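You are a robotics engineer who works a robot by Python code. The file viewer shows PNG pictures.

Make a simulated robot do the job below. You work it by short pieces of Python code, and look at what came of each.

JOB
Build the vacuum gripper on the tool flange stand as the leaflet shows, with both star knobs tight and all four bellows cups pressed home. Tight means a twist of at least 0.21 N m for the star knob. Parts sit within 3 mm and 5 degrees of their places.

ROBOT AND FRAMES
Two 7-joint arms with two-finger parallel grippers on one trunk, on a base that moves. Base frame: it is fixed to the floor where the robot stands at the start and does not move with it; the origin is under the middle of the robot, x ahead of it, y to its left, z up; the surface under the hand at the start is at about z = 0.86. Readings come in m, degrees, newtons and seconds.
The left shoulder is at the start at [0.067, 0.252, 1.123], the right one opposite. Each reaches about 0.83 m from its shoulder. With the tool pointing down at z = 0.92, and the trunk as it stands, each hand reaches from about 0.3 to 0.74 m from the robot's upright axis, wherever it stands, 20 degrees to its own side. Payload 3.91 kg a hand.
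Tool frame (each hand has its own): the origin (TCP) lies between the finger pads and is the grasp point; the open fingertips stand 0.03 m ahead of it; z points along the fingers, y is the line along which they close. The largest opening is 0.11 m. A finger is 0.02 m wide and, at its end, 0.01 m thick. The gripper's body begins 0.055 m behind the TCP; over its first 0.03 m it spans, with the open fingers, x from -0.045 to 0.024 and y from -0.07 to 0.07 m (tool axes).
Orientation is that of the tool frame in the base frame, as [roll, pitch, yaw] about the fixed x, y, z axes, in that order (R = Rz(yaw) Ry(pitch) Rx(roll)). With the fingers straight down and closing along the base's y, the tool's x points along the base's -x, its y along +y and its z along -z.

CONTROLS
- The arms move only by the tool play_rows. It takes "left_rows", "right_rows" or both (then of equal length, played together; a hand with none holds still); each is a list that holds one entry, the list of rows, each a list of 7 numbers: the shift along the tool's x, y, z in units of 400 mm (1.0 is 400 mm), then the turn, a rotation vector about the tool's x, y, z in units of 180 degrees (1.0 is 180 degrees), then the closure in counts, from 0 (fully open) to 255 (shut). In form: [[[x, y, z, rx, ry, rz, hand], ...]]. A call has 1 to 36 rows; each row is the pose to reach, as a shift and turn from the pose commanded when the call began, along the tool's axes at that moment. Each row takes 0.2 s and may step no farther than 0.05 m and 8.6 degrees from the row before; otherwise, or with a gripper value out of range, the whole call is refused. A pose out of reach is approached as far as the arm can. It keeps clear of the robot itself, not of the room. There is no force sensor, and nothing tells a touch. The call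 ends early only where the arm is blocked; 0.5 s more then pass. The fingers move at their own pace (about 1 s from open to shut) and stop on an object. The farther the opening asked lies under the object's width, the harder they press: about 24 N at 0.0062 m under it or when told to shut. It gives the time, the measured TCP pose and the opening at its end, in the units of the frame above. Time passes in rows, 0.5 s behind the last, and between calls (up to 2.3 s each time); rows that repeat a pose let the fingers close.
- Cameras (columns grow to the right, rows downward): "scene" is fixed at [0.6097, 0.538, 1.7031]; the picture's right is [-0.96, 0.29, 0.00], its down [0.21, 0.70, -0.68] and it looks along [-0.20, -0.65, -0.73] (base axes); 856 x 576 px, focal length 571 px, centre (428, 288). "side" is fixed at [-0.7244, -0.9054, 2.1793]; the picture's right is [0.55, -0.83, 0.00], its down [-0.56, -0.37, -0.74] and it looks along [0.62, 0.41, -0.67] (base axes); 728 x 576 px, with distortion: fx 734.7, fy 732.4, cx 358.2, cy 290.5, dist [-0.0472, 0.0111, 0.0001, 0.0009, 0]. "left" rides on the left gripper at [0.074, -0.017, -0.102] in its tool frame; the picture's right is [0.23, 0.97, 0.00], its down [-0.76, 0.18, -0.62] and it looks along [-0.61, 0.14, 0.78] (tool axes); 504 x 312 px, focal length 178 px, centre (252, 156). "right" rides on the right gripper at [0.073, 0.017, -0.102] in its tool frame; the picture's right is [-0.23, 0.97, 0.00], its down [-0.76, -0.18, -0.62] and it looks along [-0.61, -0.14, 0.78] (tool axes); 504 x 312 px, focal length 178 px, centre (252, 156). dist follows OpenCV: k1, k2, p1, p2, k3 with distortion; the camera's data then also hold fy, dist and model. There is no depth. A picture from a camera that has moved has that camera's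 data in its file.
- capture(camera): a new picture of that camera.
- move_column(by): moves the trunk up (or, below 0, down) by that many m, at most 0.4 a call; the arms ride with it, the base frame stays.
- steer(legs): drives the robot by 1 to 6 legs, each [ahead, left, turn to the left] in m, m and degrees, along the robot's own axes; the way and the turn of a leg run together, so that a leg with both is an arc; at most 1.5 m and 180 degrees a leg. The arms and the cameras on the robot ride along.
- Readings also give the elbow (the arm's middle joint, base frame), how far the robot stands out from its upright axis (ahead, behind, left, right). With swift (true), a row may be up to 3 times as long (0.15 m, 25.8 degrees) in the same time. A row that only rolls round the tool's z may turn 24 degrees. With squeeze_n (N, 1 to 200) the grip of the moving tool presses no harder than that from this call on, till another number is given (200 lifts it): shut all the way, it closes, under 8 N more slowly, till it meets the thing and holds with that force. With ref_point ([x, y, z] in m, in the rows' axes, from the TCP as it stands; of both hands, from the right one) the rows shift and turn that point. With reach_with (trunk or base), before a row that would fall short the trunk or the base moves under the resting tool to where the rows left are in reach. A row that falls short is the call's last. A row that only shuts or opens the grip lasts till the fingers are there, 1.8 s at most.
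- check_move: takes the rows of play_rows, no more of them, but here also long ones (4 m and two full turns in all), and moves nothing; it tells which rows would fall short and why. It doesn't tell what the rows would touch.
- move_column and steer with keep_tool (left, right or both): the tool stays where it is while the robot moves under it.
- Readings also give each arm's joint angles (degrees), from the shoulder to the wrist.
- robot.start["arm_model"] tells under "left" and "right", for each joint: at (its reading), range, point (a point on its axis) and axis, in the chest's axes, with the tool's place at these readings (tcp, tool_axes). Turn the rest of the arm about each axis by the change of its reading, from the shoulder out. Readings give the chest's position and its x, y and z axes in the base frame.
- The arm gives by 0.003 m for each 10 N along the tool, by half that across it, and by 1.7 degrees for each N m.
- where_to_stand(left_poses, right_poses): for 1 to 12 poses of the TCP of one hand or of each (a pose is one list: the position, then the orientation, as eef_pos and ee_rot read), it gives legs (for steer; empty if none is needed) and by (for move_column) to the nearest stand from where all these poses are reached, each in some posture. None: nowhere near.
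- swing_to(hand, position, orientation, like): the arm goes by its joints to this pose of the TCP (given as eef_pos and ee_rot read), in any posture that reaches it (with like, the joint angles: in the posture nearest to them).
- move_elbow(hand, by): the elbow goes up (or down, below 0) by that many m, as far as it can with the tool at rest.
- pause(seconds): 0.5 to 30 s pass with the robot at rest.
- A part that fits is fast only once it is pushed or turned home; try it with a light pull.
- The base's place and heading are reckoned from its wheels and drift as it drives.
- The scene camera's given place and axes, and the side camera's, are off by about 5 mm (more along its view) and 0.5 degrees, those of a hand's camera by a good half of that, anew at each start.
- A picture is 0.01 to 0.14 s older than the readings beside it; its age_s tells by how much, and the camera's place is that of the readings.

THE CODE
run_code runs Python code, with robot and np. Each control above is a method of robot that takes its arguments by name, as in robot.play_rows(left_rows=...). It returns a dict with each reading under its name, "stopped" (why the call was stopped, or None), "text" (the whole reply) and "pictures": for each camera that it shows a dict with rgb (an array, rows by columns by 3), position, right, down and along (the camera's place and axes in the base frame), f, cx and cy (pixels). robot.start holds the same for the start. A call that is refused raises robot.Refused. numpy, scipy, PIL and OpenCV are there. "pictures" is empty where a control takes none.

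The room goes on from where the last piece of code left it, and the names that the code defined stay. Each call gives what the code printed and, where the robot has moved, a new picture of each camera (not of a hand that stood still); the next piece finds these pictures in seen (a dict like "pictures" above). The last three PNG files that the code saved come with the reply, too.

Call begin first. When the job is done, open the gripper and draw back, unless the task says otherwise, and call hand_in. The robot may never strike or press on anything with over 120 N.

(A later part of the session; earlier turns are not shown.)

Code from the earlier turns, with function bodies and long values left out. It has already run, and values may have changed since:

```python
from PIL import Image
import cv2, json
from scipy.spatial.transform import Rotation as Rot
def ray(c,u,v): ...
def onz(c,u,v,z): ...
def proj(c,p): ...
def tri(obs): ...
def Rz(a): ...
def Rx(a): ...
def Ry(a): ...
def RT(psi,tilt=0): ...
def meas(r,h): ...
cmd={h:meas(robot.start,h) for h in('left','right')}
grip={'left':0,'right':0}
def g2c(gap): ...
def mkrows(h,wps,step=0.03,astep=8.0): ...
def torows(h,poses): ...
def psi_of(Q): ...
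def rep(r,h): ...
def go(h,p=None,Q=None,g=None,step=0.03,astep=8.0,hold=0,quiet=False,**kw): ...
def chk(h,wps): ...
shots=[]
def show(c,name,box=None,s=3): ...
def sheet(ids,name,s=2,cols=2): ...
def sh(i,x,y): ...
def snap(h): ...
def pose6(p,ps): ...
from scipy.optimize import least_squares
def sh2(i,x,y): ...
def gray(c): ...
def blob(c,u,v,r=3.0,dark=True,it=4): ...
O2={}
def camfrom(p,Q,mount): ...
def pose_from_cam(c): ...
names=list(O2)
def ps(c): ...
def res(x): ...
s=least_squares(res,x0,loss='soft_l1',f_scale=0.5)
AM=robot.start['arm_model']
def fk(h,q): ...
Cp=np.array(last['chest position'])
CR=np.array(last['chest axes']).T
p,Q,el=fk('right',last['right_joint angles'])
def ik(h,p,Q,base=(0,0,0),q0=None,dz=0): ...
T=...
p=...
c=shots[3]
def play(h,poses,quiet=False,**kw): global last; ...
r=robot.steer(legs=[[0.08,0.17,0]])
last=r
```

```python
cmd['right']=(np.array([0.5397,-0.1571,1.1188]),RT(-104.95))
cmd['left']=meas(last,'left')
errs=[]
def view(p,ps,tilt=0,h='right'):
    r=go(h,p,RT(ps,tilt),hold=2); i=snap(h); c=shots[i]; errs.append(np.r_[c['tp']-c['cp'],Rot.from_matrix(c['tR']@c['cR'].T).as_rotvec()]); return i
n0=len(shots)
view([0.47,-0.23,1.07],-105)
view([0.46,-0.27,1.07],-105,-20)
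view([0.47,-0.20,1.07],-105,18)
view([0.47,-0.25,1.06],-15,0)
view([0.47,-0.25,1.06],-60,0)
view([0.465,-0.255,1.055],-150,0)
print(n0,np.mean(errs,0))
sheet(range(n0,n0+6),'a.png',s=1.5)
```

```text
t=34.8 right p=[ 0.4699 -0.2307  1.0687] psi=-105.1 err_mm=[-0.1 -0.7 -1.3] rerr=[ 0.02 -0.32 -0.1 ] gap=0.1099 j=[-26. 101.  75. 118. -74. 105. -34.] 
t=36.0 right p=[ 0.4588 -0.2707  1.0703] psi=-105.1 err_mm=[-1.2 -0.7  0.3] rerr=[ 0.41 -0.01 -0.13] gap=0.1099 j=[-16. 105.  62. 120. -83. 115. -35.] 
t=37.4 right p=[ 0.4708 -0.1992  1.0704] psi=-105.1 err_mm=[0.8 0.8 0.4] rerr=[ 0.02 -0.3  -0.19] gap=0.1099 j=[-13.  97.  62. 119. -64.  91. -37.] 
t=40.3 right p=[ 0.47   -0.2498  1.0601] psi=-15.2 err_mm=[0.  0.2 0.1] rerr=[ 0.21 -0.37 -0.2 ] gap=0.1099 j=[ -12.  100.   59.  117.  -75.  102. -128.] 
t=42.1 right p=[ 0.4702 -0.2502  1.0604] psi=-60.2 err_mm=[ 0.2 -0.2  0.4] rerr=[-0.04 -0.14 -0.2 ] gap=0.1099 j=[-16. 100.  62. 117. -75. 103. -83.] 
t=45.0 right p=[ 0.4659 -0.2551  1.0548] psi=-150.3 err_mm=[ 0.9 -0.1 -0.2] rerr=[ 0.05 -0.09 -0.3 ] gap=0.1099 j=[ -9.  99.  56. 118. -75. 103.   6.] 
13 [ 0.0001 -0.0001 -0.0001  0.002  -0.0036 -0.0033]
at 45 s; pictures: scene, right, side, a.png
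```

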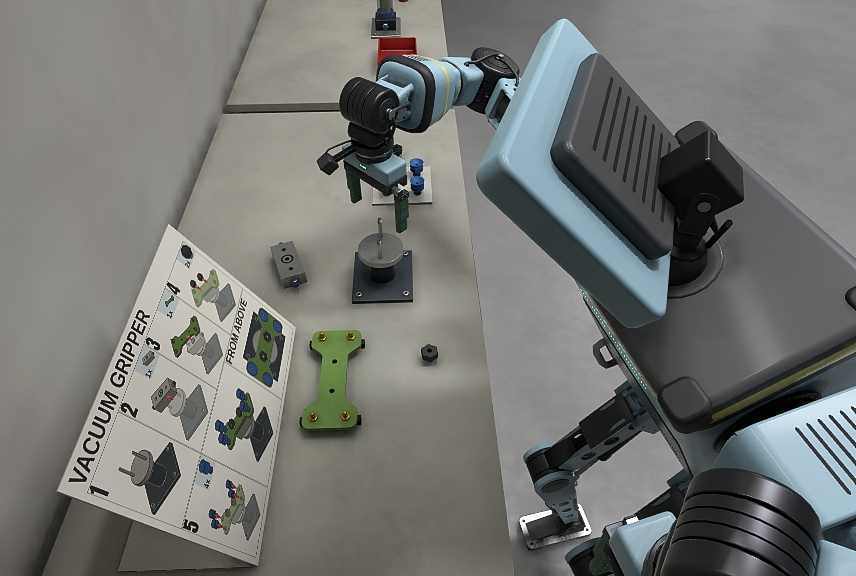

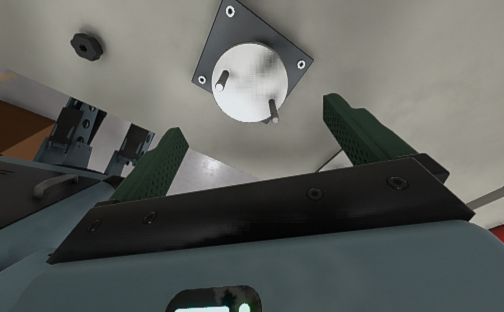

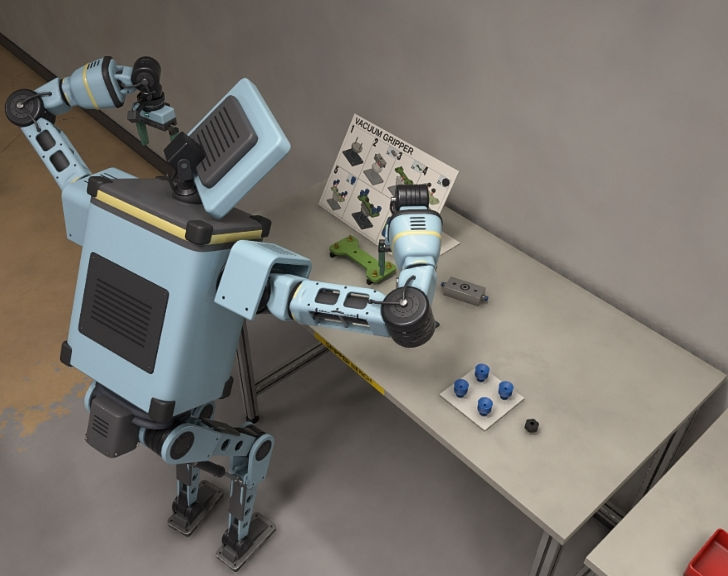

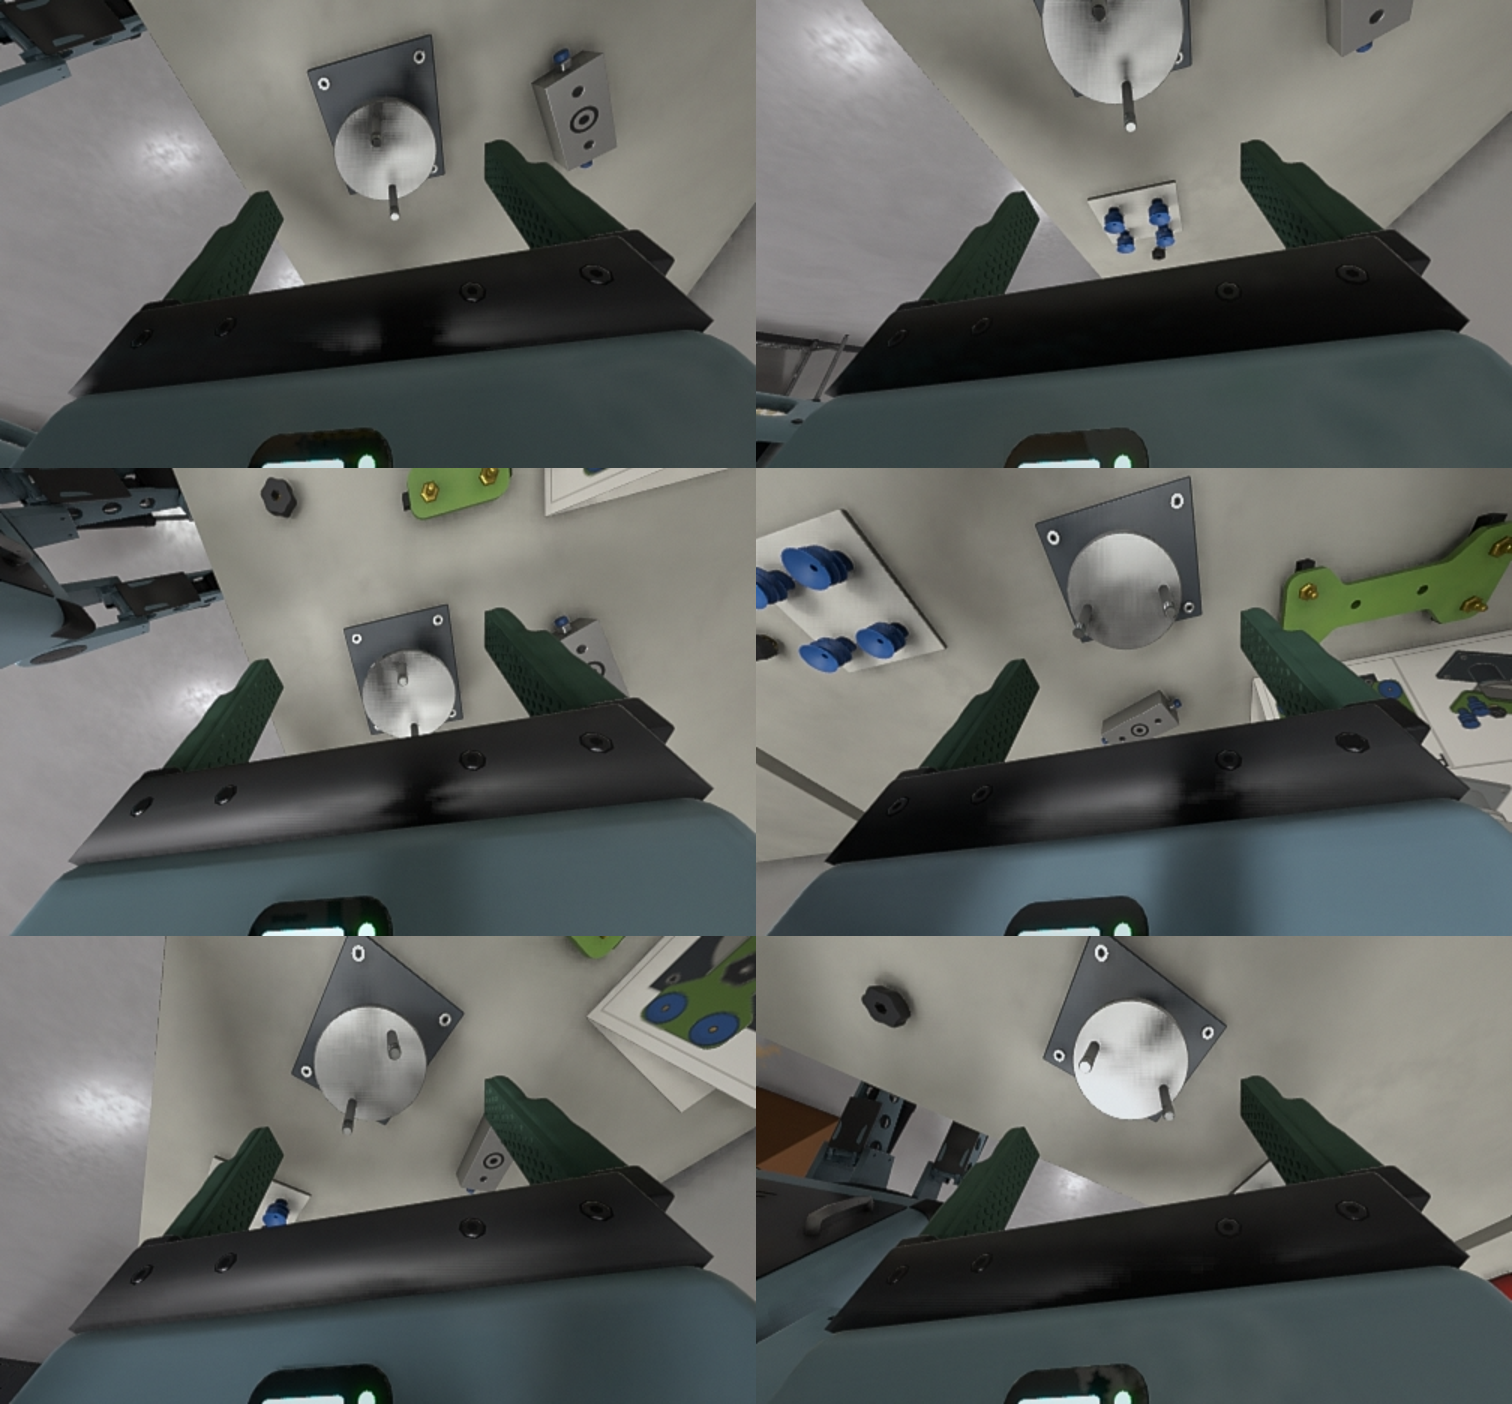

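```python
def fitG(ids):
    cs=[shots[i] for i in ids]
    rv=np.mean([Rot.from_matrix(c['tR']@c['cR'].T).as_rotvec() for c in cs],0);G=Rot.from_rotvec(rv).as_matrix()
    t=np.mean([c['tp']-G@c['cp'] for c in cs],0)
    for c in cs: c['cp'],c['cR']=G@c['cp']+t,G@c['cR']
    return G,t
fitG(range(0,12))
G,t=fitG(range(13,19)); cmd['right']=(G@cmd['right'][0]+t,G@cmd['right'][1]); errs=[]
n0=len(shots)
view([0.56,-0.29,1.06],-105)
view([0.63,-0.32,1.0],-84)
view([0.644,-0.334,0.96],-84)
view([0.644,-0.334,0.96],-40)
view([0.644,-0.334,0.96],0)
view([0.644,-0.334,0.96],-130)
print(n0,np.mean(errs,0))
sheet(range(n0,n0+6),'a.png',s=1.5)
```

```text
t=46.8 right p=[ 0.5606 -0.2893  1.0591] psi=-105.1 err_mm=[ 0.6  0.7 -0.9] rerr=[ 0.17 -0.15 -0.1 ] gap=0.1099 j=[-21. 112.  59.  94. -75.  96. -52.] 
t=48.1 right p=[ 0.6294 -0.3207  0.9987] psi=-83.8 err_mm=[-0.6 -0.7 -1.3] rerr=[0.19 0.12 0.2 ] gap=0.1099 j=[-33. 121.  57.  76. -74.  87. -84.] 
t=49.0 right p=[ 0.6446 -0.3337  0.96  ] psi=-83.9 err_mm=[0.6 0.3 0. ] rerr=[0.19 0.12 0.1 ] gap=0.1099 j=[-38. 123.  56.  70. -73.  82. -88.] 
t=50.7 right p=[ 0.6444 -0.3333  0.9595] psi=-39.8 err_mm=[ 0.4  0.7 -0.5] rerr=[-0.08  0.06  0.2 ] gap=0.1099 j=[ -42.  122.   61.   70.  -76.   83. -132.] 
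t=52.2 right p=[ 0.6444 -0.3334  0.9581] psi=-0.0 err_mm=[ 0.4  0.6 -1.9] rerr=[-0.1  0.1  0. ] gap=0.1099 j=[ -42.  122.   60.   70.  -76.   82. -172.] 
t=56.1 right p=[ 0.6441 -0.3331  0.9587] psi=-130.1 err_mm=[ 0.1  0.9 -1.3] rerr=[ 0.08 -0.06 -0.1 ] gap=0.1099 j=[-38. 123.  54.  70. -72.  81. -42.] 
19 [ 0.0002  0.0004 -0.001   0.0013  0.0006  0.0009]
at 56 s; pictures: scene, right, side, a.png
```

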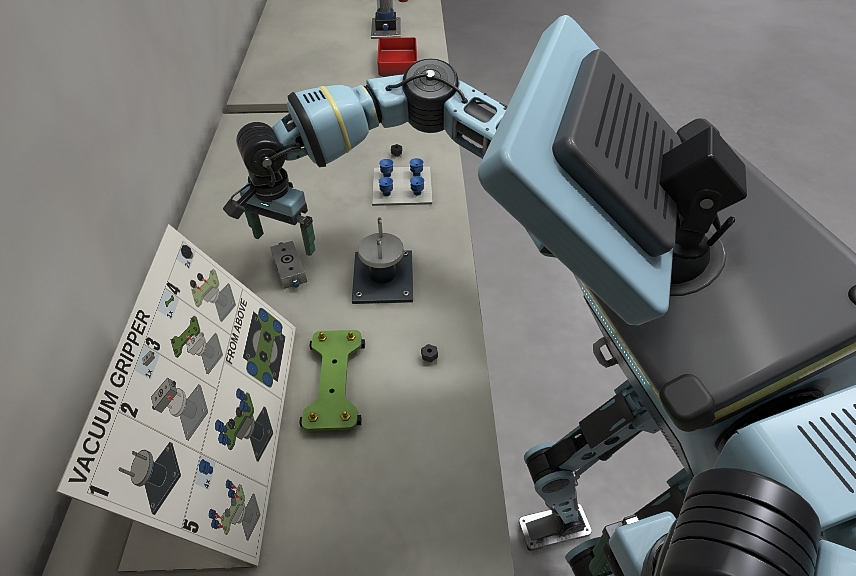

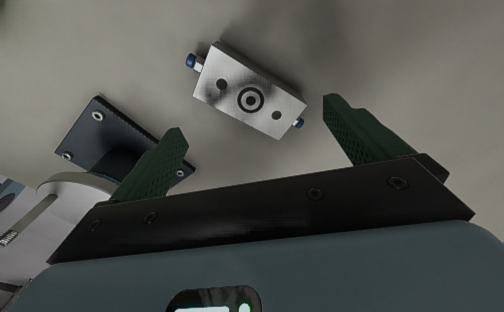

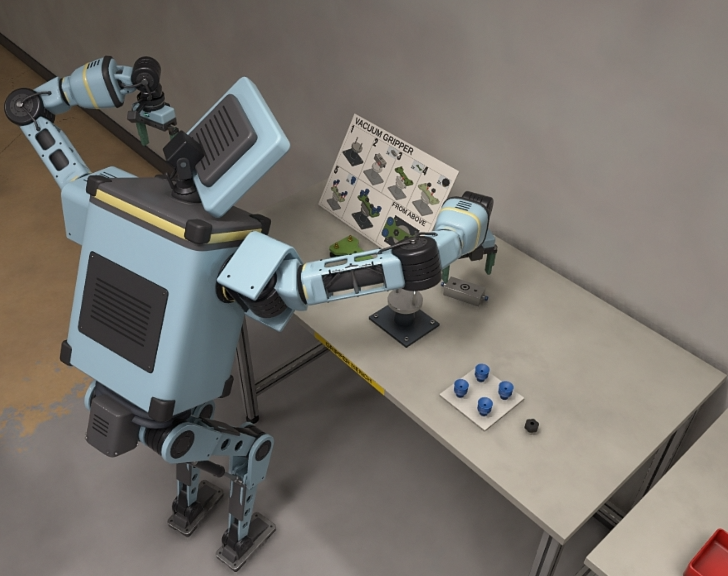

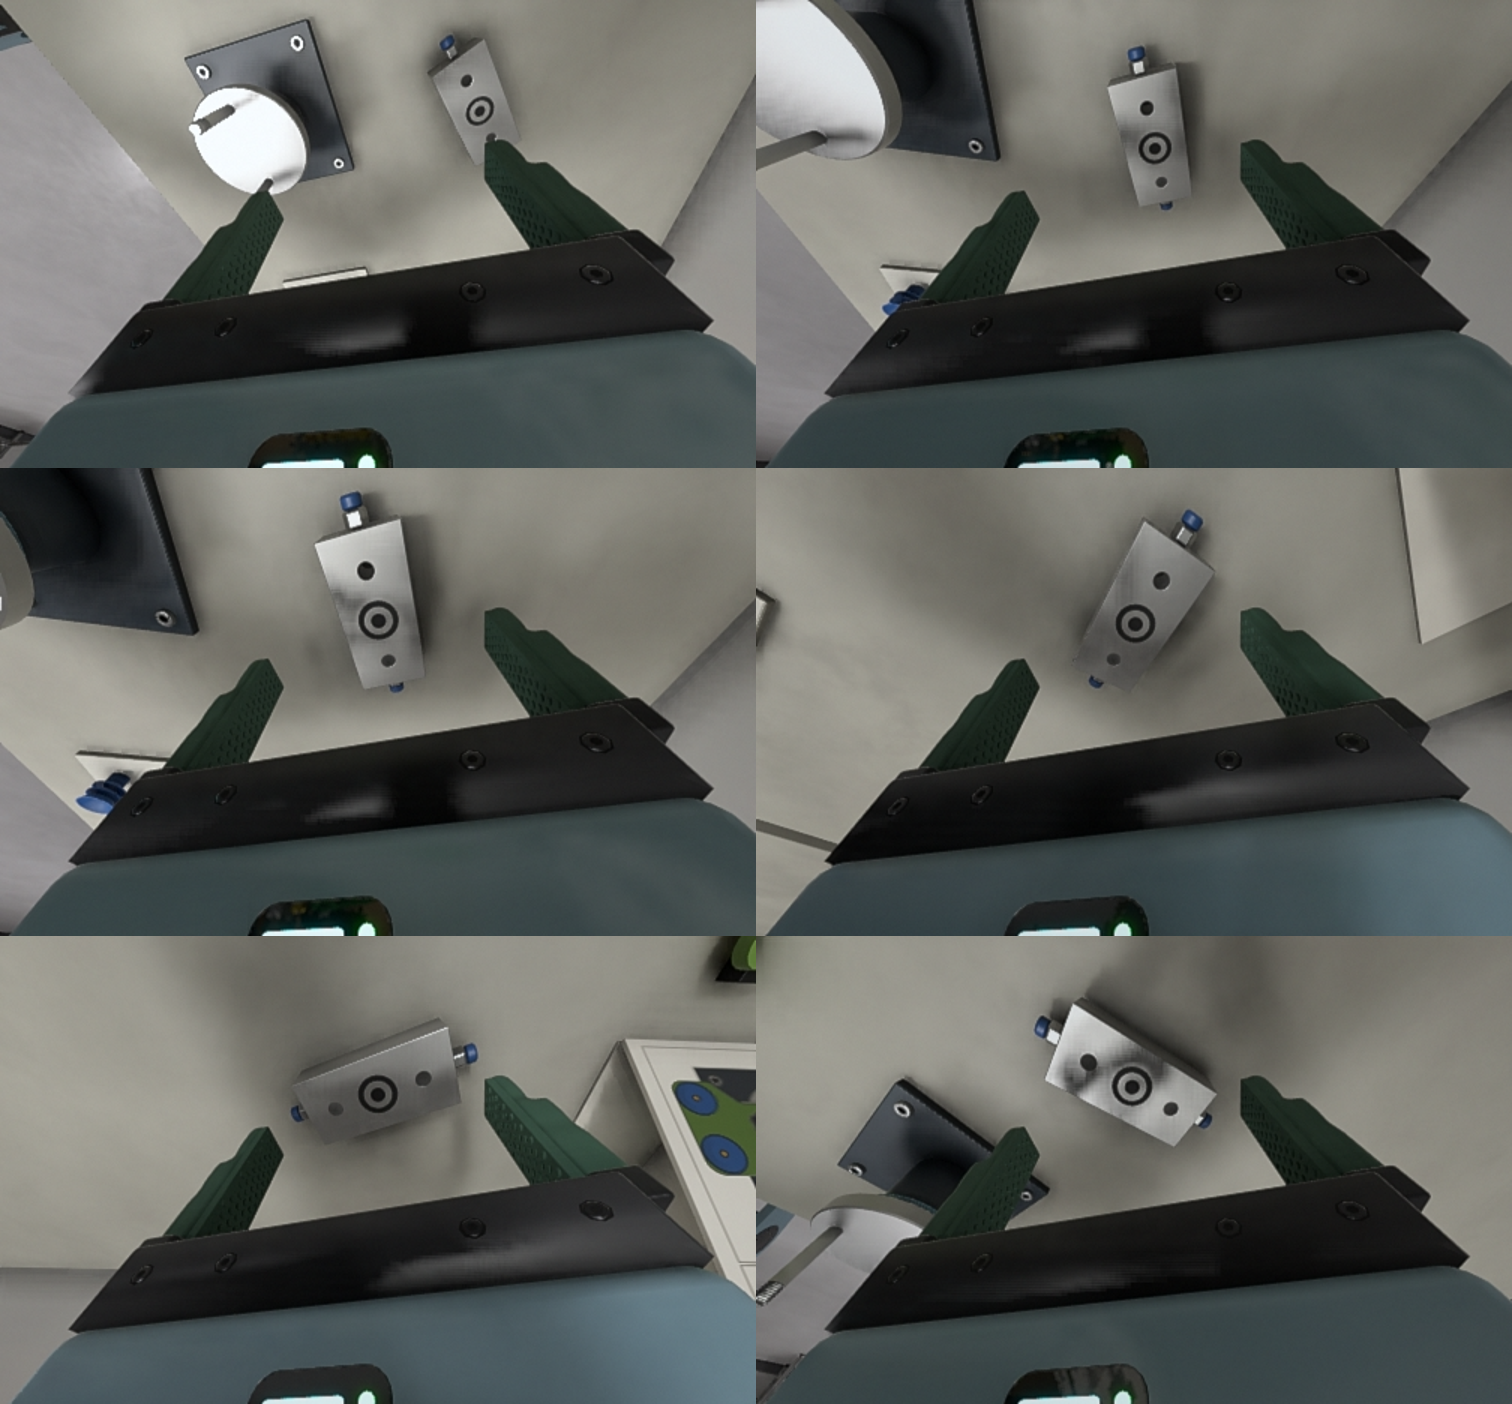

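```python
def shn(n0,i,x,y):
    j=i-n0; return (i,x/1.5-504*(j%2),y/1.5-312*(j//2))
a=lambda *x: shn(13,*x); b=lambda *x: shn(19,*x)
add={'sA':[a(13,323,84),a(15,357,638),a(16,1177,500),a(17,358,953),a(18,1059,1056),b(19,203,72)],
'sB':[a(16,1053,538),a(17,306,1071)],
'sC':[a(18,1208,1032),b(19,338,163),b(20,976,146)],
'sD':[a(13,419,57),a(15,438,620),a(16,1189,607),a(17,445,1020),a(18,1101,953),b(19,297,43)],
'stP':[a(13,376,141),a(15,402,680),a(17,395,1053),a(18,1085,1066),b(19,195,129)],
'stM':[a(13,395,216),a(14,1131,127),a(16,1079,636),a(17,347,1130),a(18,1169,1116)],
'bC':[a(13,584,119),a(16,1139,730),a(17,493,1161),b(19,480,111),b(20,1154,148),b(21,378,620),b(22,1135,623),b(23,378,1094),b(24,1132,1086)],
'bP':[a(13,578,91),b(19,466,80),b(20,1146,108),b(21,366,571),b(22,1161,580),b(23,423,1078),b(24,1088,1062)],
'bM':[a(13,589,145),a(14,1377,17),b(20,1161,182),b(21,388,660),b(22,1113,659),b(23,336,1109),b(24,1171,1109)],
'pM':[a(16,1356,604)],'pP':[a(16,1425,590)],'c1':[a(16,813,567)],'c2':[a(16,881,640)],'kL':[a(15,276,495),a(18,883,1006)]}
for n,o in add.items():
    for i,u,v in o:
        c=shots[i]
        if n[0]=='s' and n[1]!='t': u2,v2=blob(c,u,v,2.2)
        elif n in('bP','bM'): u2,v2=blob(c,u,v,8 if i>20 else 5.5)
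        elif n=='bC': u2,v2=blob(c,u,v,6.5 if i>20 else 3.5)
        elif n[0] in 'cp': u2,v2=blob(c,u,v,4)
        else: u2,v2=u,v
        if np.hypot(u2-u,v2-v)>0.8: print('far',n,i,u2-u,v2-v); u2,v2=u,v
        O2[n].append((i,u2,v2))
for n in O2: O2[n]=[o for o in O2[n] if o[0]!=12]
tips=[((0.01,-0.055,0.03),(536/3,382/3)),((-0.01,-0.055,0.03),(567/3,438/3)),((0.01,0.055,0.03),(970/3,287/3)),((-0.01,0.055,0.03),(970/3,355/3))]
XB={n:s.x[10+3*k:13+3*k].copy() for k,n in enumerate(names)}
def BA(usetips=0.0,verbose=True):
    names=list(O2); ids=sorted({o[0] for n in names for o in O2[n]}); ix={i:k for k,i in enumerate(ids)}; N=len(names)
    def cam(x,i):
        c=shots[i];d=x[9+3*N+6*ix[i]:][:6]
        p,Q=c['cp']+d[:3],Rot.from_rotvec(d[3:]).as_matrix()@c['cR']
        if i<13: G=Rz(np.degrees(x[8])); p=G@p+[x[6],x[7],0];Q=G@Q
        return camfrom(p,Q,x[:6])
    def res(x):
        cs={i:cam(x,i) for i in ids}; out=[]
        for k,n in enumerate(names):
            for i,u,v in O2[n]: out+=list((proj(cs[i],x[9+3*k:12+3*k])-[u,v])/0.3)
        d=x[9+3*N:].reshape(-1,6)
        c=camfrom(np.zeros(3),np.eye(3),x[:6])
        return np.r_[out,(d[:,:3]/0.0004).ravel(),(d[:,3:]/np.radians(0.1)).ravel(),x[:3]/0.02,x[3:6]/0.02,np.concatenate([usetips*(proj(c,P_)-uv) for P_,uv in tips])]
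    x0=np.r_[-0.01,0,0.005,np.zeros(6),np.concatenate([XB[n] for n in names]),np.zeros(6*len(ids))]
    s=least_squares(res,x0,loss='soft_l1',f_scale=1.5,x_scale=0.001)
    no=sum(len(O2[n]) for n in names)
    cov=np.linalg.inv(s.jac.T@s.jac);sd=np.sqrt(np.diag(cov))
    print('rms px',0.3*np.sqrt(np.mean(s.fun[:2*no]**2)),'mount',s.x[:3]*1e3,np.degrees(s.x[3:6]),'sd',sd[:3]*1e3,'odo',s.x[6:9])
    for k,n in enumerate(names):
        XB[n]=s.x[9+3*k:12+3*k].copy()
        if verbose: print('  ',n,XB[n],np.round(sd[9+3*k:12+3*k]*1e3,1))
    c=camfrom(np.zeros(3),np.eye(3),s.x[:6]);print('tips',[np.round(proj(c,P_)-uv,1).tolist() for P_,uv in tips])
    return s.x[:6],{i:cam(s.x,i) for i in ids}
mount,cams=BA(0,False); mount,cams=BA(1.0)
```

```text
far sA 16 0.25610419910771043 0.9274650695712658
far sC 20 -0.5114165064073859 0.7203191427912401
far bC 22 0.2163586114616578 0.9118830020095032
far bP 19 0.40066401279915453 0.7551265162874827
far bP 24 0.8502375182764297 1.3364714281238008
far bM 14 -0.8953188580966298 0.19419826066451584
far bM 23 -0.5957856100123706 0.662191762599619
far pP 16 -1.3133370781707754 -0.23062899697031014
far c1 16 0.6083947485991743 0.7238171971856389
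far c2 16 -0.5141848037499557 0.8539449439542892
rms px 0.25070179488610883 mount [-9.539  -0.1881  6.1895] [ 0.1344  0.2752 -0.1215] sd [0.3563 0.2417 1.2804] odo [0.0021 0.0018 0.0007]
tips [[0.8, -1.3], [1.3, 0.1], [-1.4, -0.5], [-1.7, 1.9]]
rms px 0.25150066045955827 mount [-9.6695 -0.2544  7.0754] [ 0.1247  0.294  -0.1148] sd [0.3348 0.2348 0.745 ] odo [0.0022 0.0017 0.0006]
   sA [ 0.4363 -0.1876  0.8737] [0.3 0.3 1. ]
   sB [ 0.4083 -0.2959  0.8743] [0.3 0.4 1.2]
   sC [ 0.4972 -0.3192  0.8733] [0.3 0.3 1. ]
   sD [ 0.5255 -0.2109  0.8736] [0.3 0.3 1.1]
   stP [ 0.4742 -0.2245  0.9912] [0.3 0.2 0.8]
   stM [ 0.4594 -0.2824  0.992 ] [0.3 0.3 0.8]
   bC [ 0.6462 -0.3327  0.8897] [0.3 0.3 0.9]
   bP [ 0.6426 -0.3029  0.8891] [0.2 0.2 0.9]
   bM [ 0.6496 -0.3627  0.889 ] [0.3 0.4 1. ]
   pM [ 0.5995 -0.0612  0.8816] [0.9 1.1 1.8]
   pP [ 0.6148 -0.003   0.8821] [1.2 1.6 2. ]
   c1 [ 0.3263 -0.4893  0.8955] [0.6 0.8 1.3]
   c2 [ 0.3961 -0.5085  0.8944] [0.5 0.9 1.4]
   c3 [ 0.3074 -0.5594  0.8942] [1.  1.4 1.8]
   kL [ 0.4347 -0.0361  0.8812] [0.6 0.8 1.7]
   c4 [ 0.3776 -0.5777  0.8948] [0.7 1.7 2. ]
tips [[0.4, -0.8], [1.1, 0.7], [-0.9, -0.2], [-1.2, 2.3]]
at 56 s; pictures: none, as the robot has not moved
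```

```python
def C(i):
    if i in cams: c=dict(cams[i])
    else: c=camfrom(shots[i]['cp'],shots[i]['cR'],mount)
    c['rgb']=shots[i]['rgb']; return c
def rect(c,ctr,ax,ay,half=(0.06,0.06),res=0.00025,grid=0.01):
    nx,ny=int(2*half[0]/res),int(2*half[1]/res)
    gx,gy=np.meshgrid((np.arange(nx)+.5)*res-half[0],half[1]-(np.arange(ny)+.5)*res)
    Pn=np.asarray(ctr)+gx[...,None]*np.asarray(ax)+gy[...,None]*np.asarray(ay)
    uv=proj(c,Pn.reshape(-1,3)).reshape(ny,nx,2).astype(np.float32)-0.5
    im=cv2.remap(c['rgb'],uv[...,0],uv[...,1],cv2.INTER_CUBIC)
    if grid:
        for a in np.arange(-int(half[0]/grid+1e-6),int(half[0]/grid+1e-6)+1)*grid:
            for b in np.arange(-int(half[1]/grid+1e-6),int(half[1]/grid+1e-6)+1)*grid:
                cv2.circle(im,(int((a+half[0])/res),int((half[1]-b)/res)),2 if abs(a)+abs(b)<1e-6 else 1,(255,0,0),-1)
    return im
def tile(ims,name,cols=3):
    ims=list(ims)
    while len(ims)%cols: ims.append(ims[0]*0)
    Image.fromarray(np.vstack([np.hstack(ims[i:i+cols]) for i in range(0,len(ims),cols)])).save(name)
SC=np.array([0.4668,-0.2535,0]); PSI=-104.55
eu=Rz(PSI+90)@[0,1,0]; ev=Rz(PSI+90)@[1,0,0]; ez=np.array([0,0,1.])   # eu along studs (+y-ish), ev away from robot
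ims=[rect(C(i),SC+[0,0,0.944],ev,eu) for i in(13,16,18)]
bu=Rz(6.7)@[0,1,0];bv=Rz(6.7)@[1,0,0]
ims+=[rect(C(i),[0.6461,-0.3328,0.889],bv,bu) for i in(21,22,24)]
tile(ims,'a.png')
tile([rect(C(i),SC+[0,0,0.96],eu,ez,(0.06,0.06)) for i in(19,24,20)],'b.png')
```

```text
at 56 s; pictures: a.png, b.png
```

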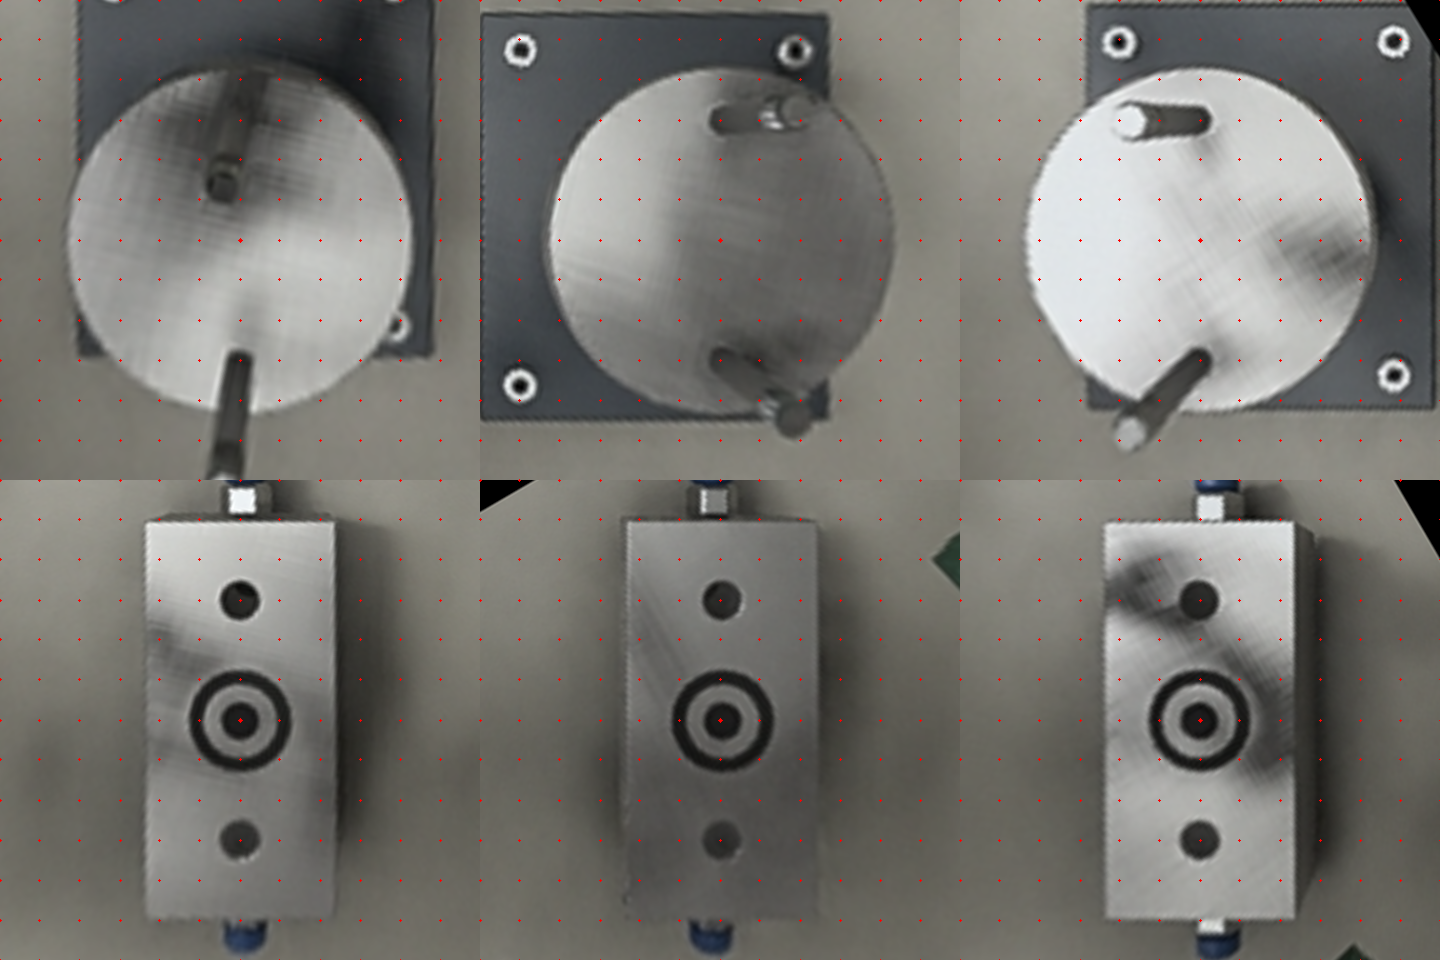

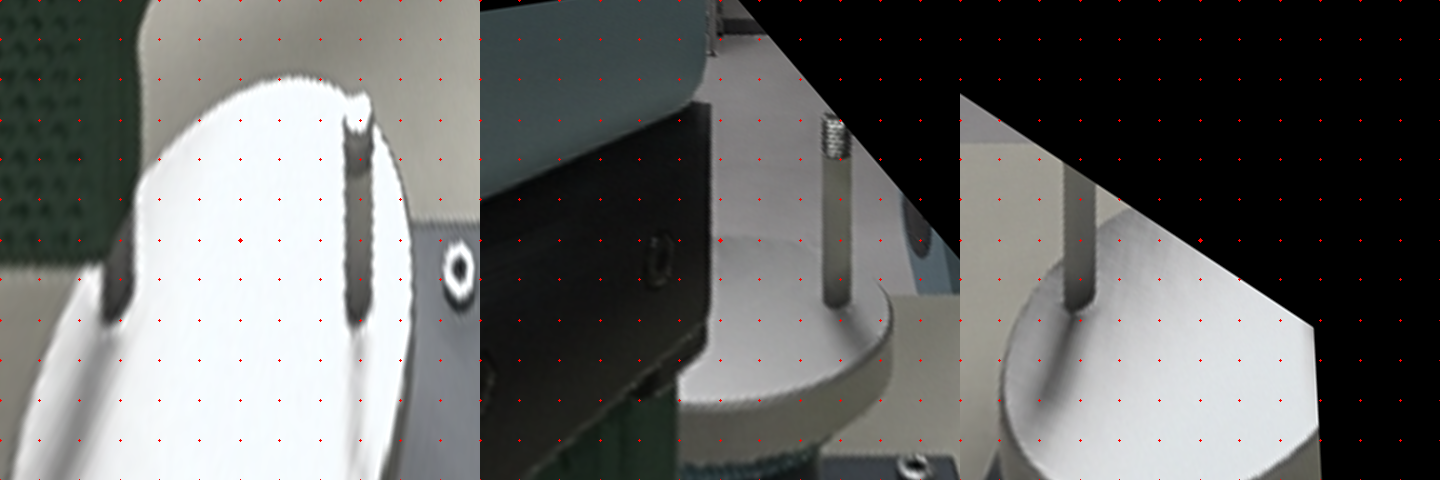

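```python
BP=np.array([0.6461,-0.3328,0])
go('right',BP+[0,0,0.96],RT(-83.3),g=g2c(0.08),hold=1)
go('right',BP+[0,0,0.897],step=0.015,hold=2); i1=snap('right')
go('right',g=255,hold=3,squeeze_n=30); i2=snap('right')
go('right',BP+[0,0,0.93],step=0.012,hold=2); i3=snap('right')
def toolrect(i,z,half=(0.06,0.06),ctr=(0,0),**k):
    c=camfrom(np.zeros(3),np.eye(3),mount);c['rgb']=shots[i]['rgb']
    return rect(c,[ctr[0],ctr[1],z],[0,1,0],[1,0,0],half,**k)
tile([toolrect(i,0.008) for i in(i1,i2,i3)],'a.png'); print(i1,i2,i3)
```

```text
t=57.7 right p=[ 0.6446 -0.3318  0.9602] psi=-83.3 err_mm=[-1.5  1.   0.2] rerr=[-0.27 -0.23  0.  ] gap=0.0796 j=[-40. 123.  57.  70. -74.  81. -88.] 
t=59.2 right p=[ 0.645  -0.3327  0.896 ] psi=-83.5 err_mm=[-1.1  0.1 -1. ] rerr=[-0.28 -0.23 -0.2 ] gap=0.0796 j=[-46. 123.  55.  70. -74.  73. -88.] 
t=60.6 right p=[ 0.6451 -0.3326  0.8963] psi=-83.5 err_mm=[-1.   0.2 -0.7] rerr=[-0.28 -0.23 -0.2 ] gap=0.0476 j=[-46. 123.  55.  70. -74.  73. -88.] 
t=61.7 right p=[ 0.6457 -0.3338  0.9293] psi=-83.5 err_mm=[-0.4 -1.  -0.7] rerr=[-0.18 -0.22 -0.2 ] gap=0.0476 j=[-43. 123.  57.  70. -75.  78. -88.] 
25 26 27
at 62 s; pictures: scene, right, side, a.png
```

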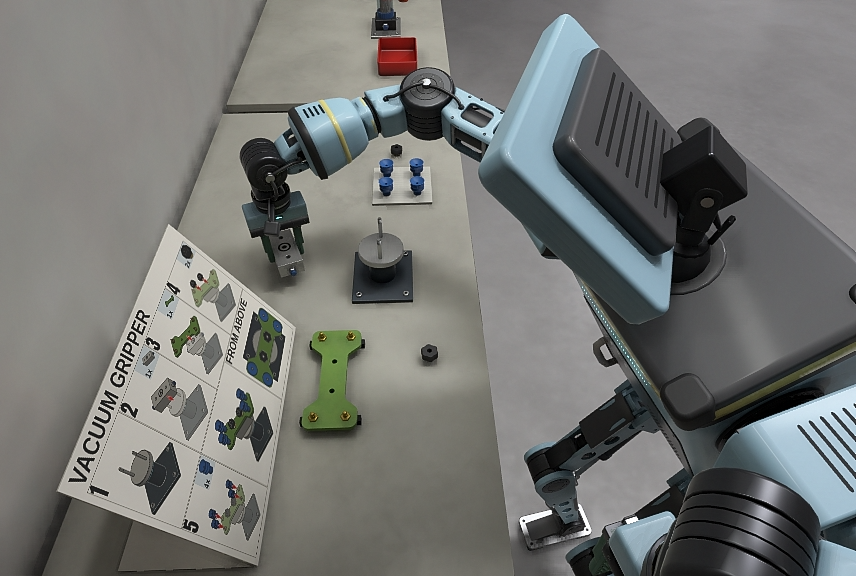

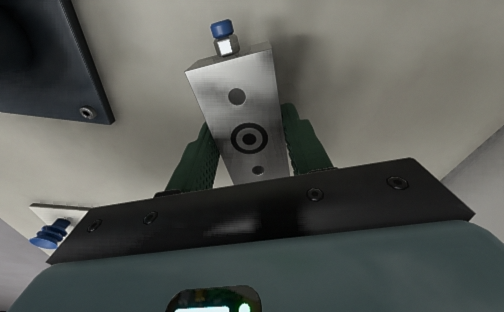

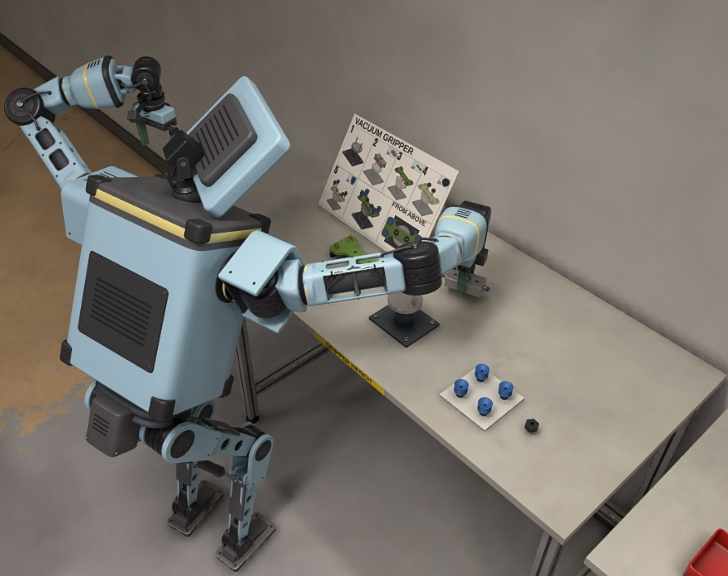

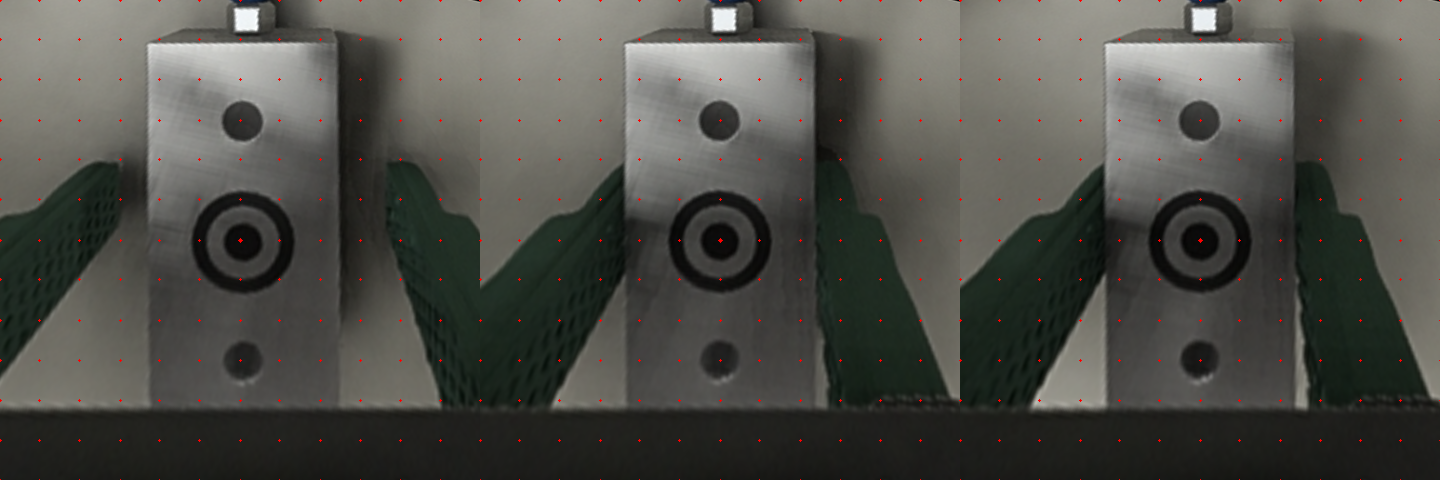

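```python
go('right',BP+[0,0,1.06],step=0.025)
go('right',SC+[0,0,1.06],RT(PSI),step=0.025,hold=1); i1=snap('right')
go('right',SC+[0,0,1.036],step=0.012,hold=2); i2=snap('right')
def chkpts(i,ns,r=2.5):
    c=C(i)
    for n in ns:
        u,v=proj(c,XB[n]); 
        if 3<u<500 and 3<v<308:
            u2,v2=blob(c,u,v,r); p=onz(c,u2,v2,XB[n][2]); print(i,n,np.round([u,v],1),'hand is off by mm',np.round((XB[n]-p)[:2]*1e3,1))
chkpts(i1,['sA','sD']);chkpts(i2,['sA','sD'])
show(shots[i2],'a.png',(120,0,400,200),5)
```

```text
t=63.4 right p=[ 0.6458 -0.333   1.0596] psi=-83.5 err_mm=[-0.3 -0.2 -0.4] rerr=[-0.18 -0.22 -0.2 ] gap=0.0476 j=[-32. 125.  61.  65. -73.  94. -90.] 
t=65.5 right p=[ 0.4658 -0.2535  1.0589] psi=-104.4 err_mm=[-1.   0.  -1.1] rerr=[0.02 0.1  0.15] gap=0.0476 j=[-11.  99.  57. 118. -75. 102. -39.] 
t=66.4 right p=[ 0.466  -0.2544  1.0357] psi=-104.3 err_mm=[-0.8 -0.9 -0.3] rerr=[0.02 0.1  0.25] gap=0.0476 j=[-12.  98.  55. 119. -78. 100. -40.] 
28 sA [207.4  36.7] hand is off by mm [-0.7  0.2]
28 sD [277.   16.8] hand is off by mm [-0.7  0.4]
29 sA [203.4  38.6] hand is off by mm [-0.5 -0.3]
29 sD [279.2  16.9] hand is off by mm [-0.6 -0.2]
at 66 s; pictures: scene, right, side, a.png
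```

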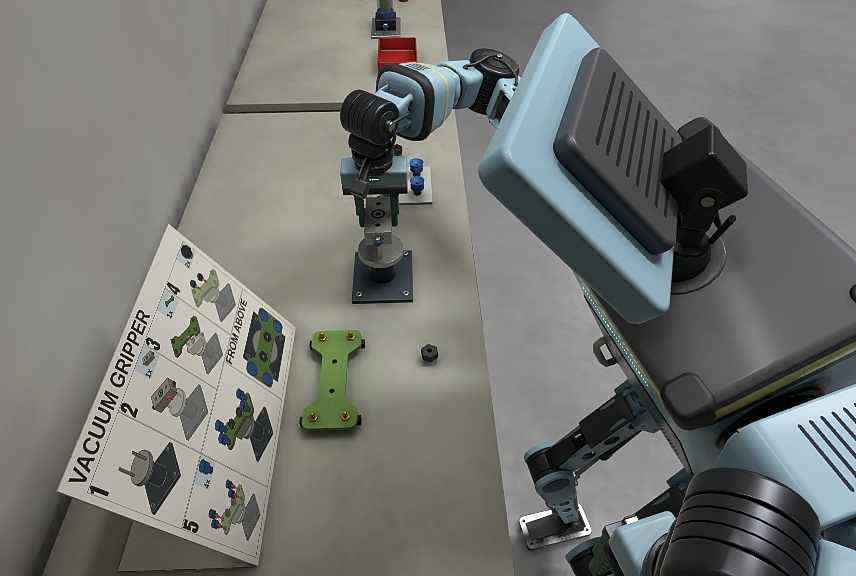

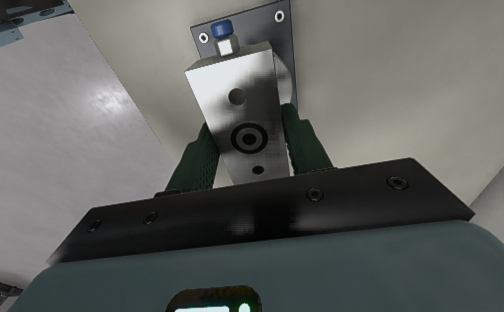

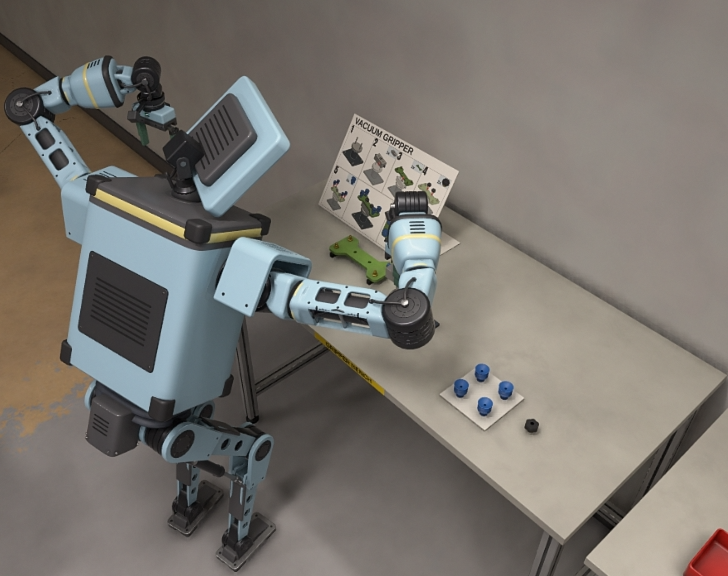

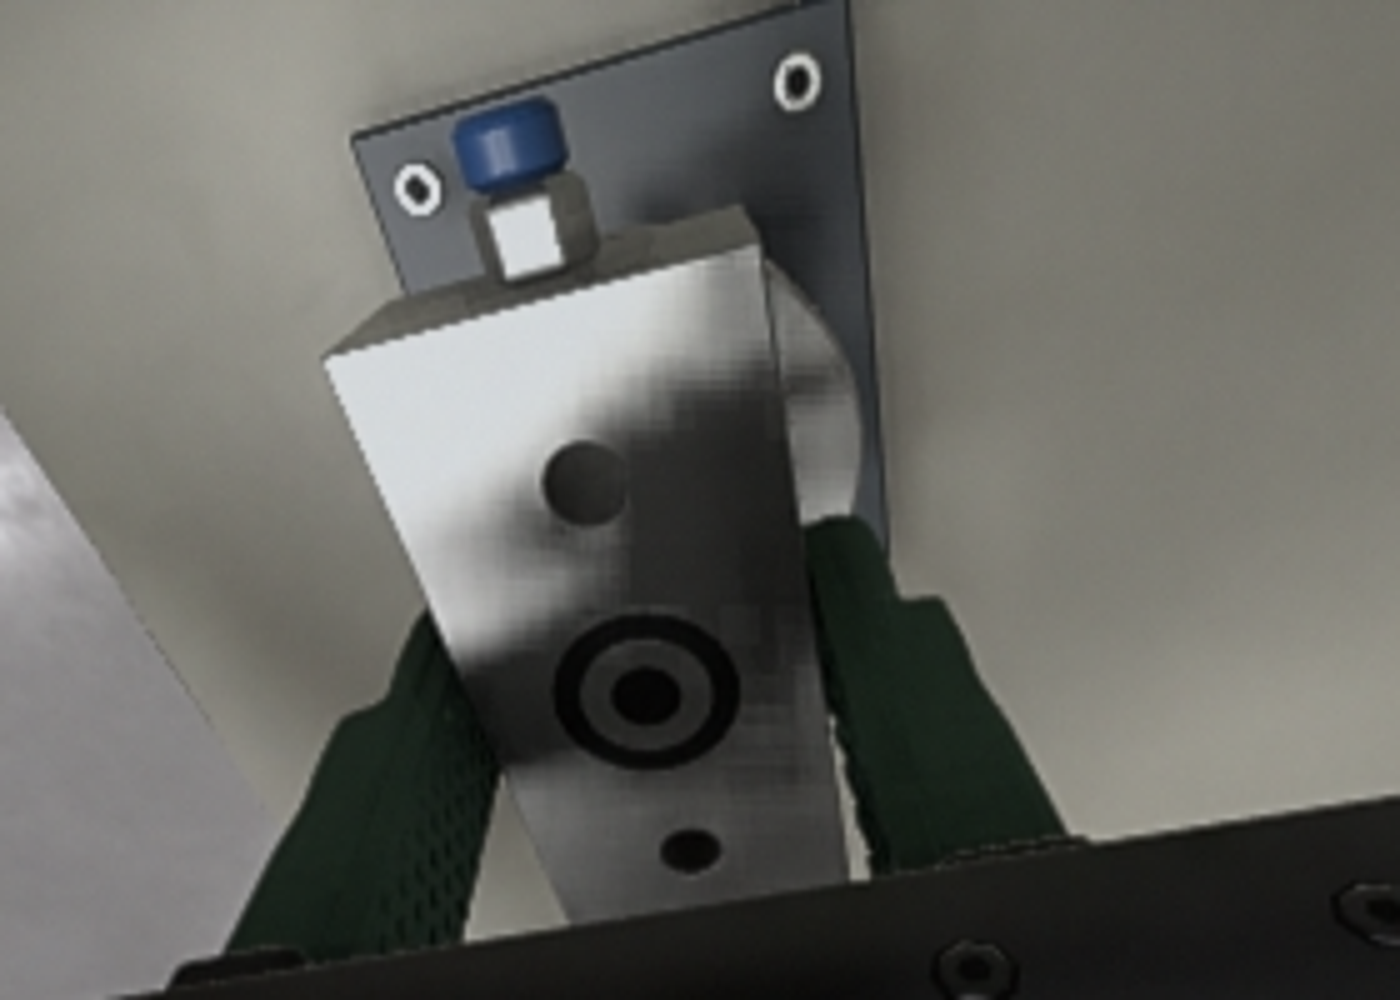

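```python
off=np.array([0.0006,0.0003,0])
def inhand(i,pts,r=9):
    c=camfrom(np.zeros(3),np.eye(3),mount);c['rgb']=shots[i]['rgb']
    out=[]
    for p in pts:
        u,v=proj(c,p);u,v=blob(c,u,v,r);out.append(onz(c,u,v,p[2])[:2]*1e3)
    return np.round(out,1).tolist()
ids=[]
for z in(1.031,1.026,1.021):
    r=go('right',SC+off+[0,0,z],step=0.003,hold=1); i=snap('right');ids.append(i); print(inhand(i,[[0,0,0.008]]))
    if r['right_eef_pos'][2]-z>0.002: break
tile([toolrect(i,0.008) for i in ids],'a.png')
```

```text
t=67.1 right p=[ 0.4661 -0.2531  1.0301] psi=-104.3 err_mm=[-1.3  0.1 -0.9] rerr=[0.02 0.1  0.25] gap=0.0476 j=[-13.  98.  54. 119. -78.  99. -39.] 
[[-0.4, 0.0]]
t=67.8 right p=[ 0.4675 -0.2539  1.0244] psi=-104.3 err_mm=[ 0.1 -0.7 -1.6] rerr=[0.02 0.1  0.25] gap=0.0476 j=[-13.  98.  54. 120. -79.  98. -40.] 
[[-0.4, 0.0]]
t=68.5 right p=[ 0.4665 -0.2541  1.0203] psi=-104.3 err_mm=[-0.9 -0.9 -0.7] rerr=[0.02 0.1  0.25] gap=0.0476 j=[-13.  97.  54. 120. -79.  98. -40.] 
[[-0.3, -0.0]]
at 69 s; pictures: scene, right, side, a.png
```

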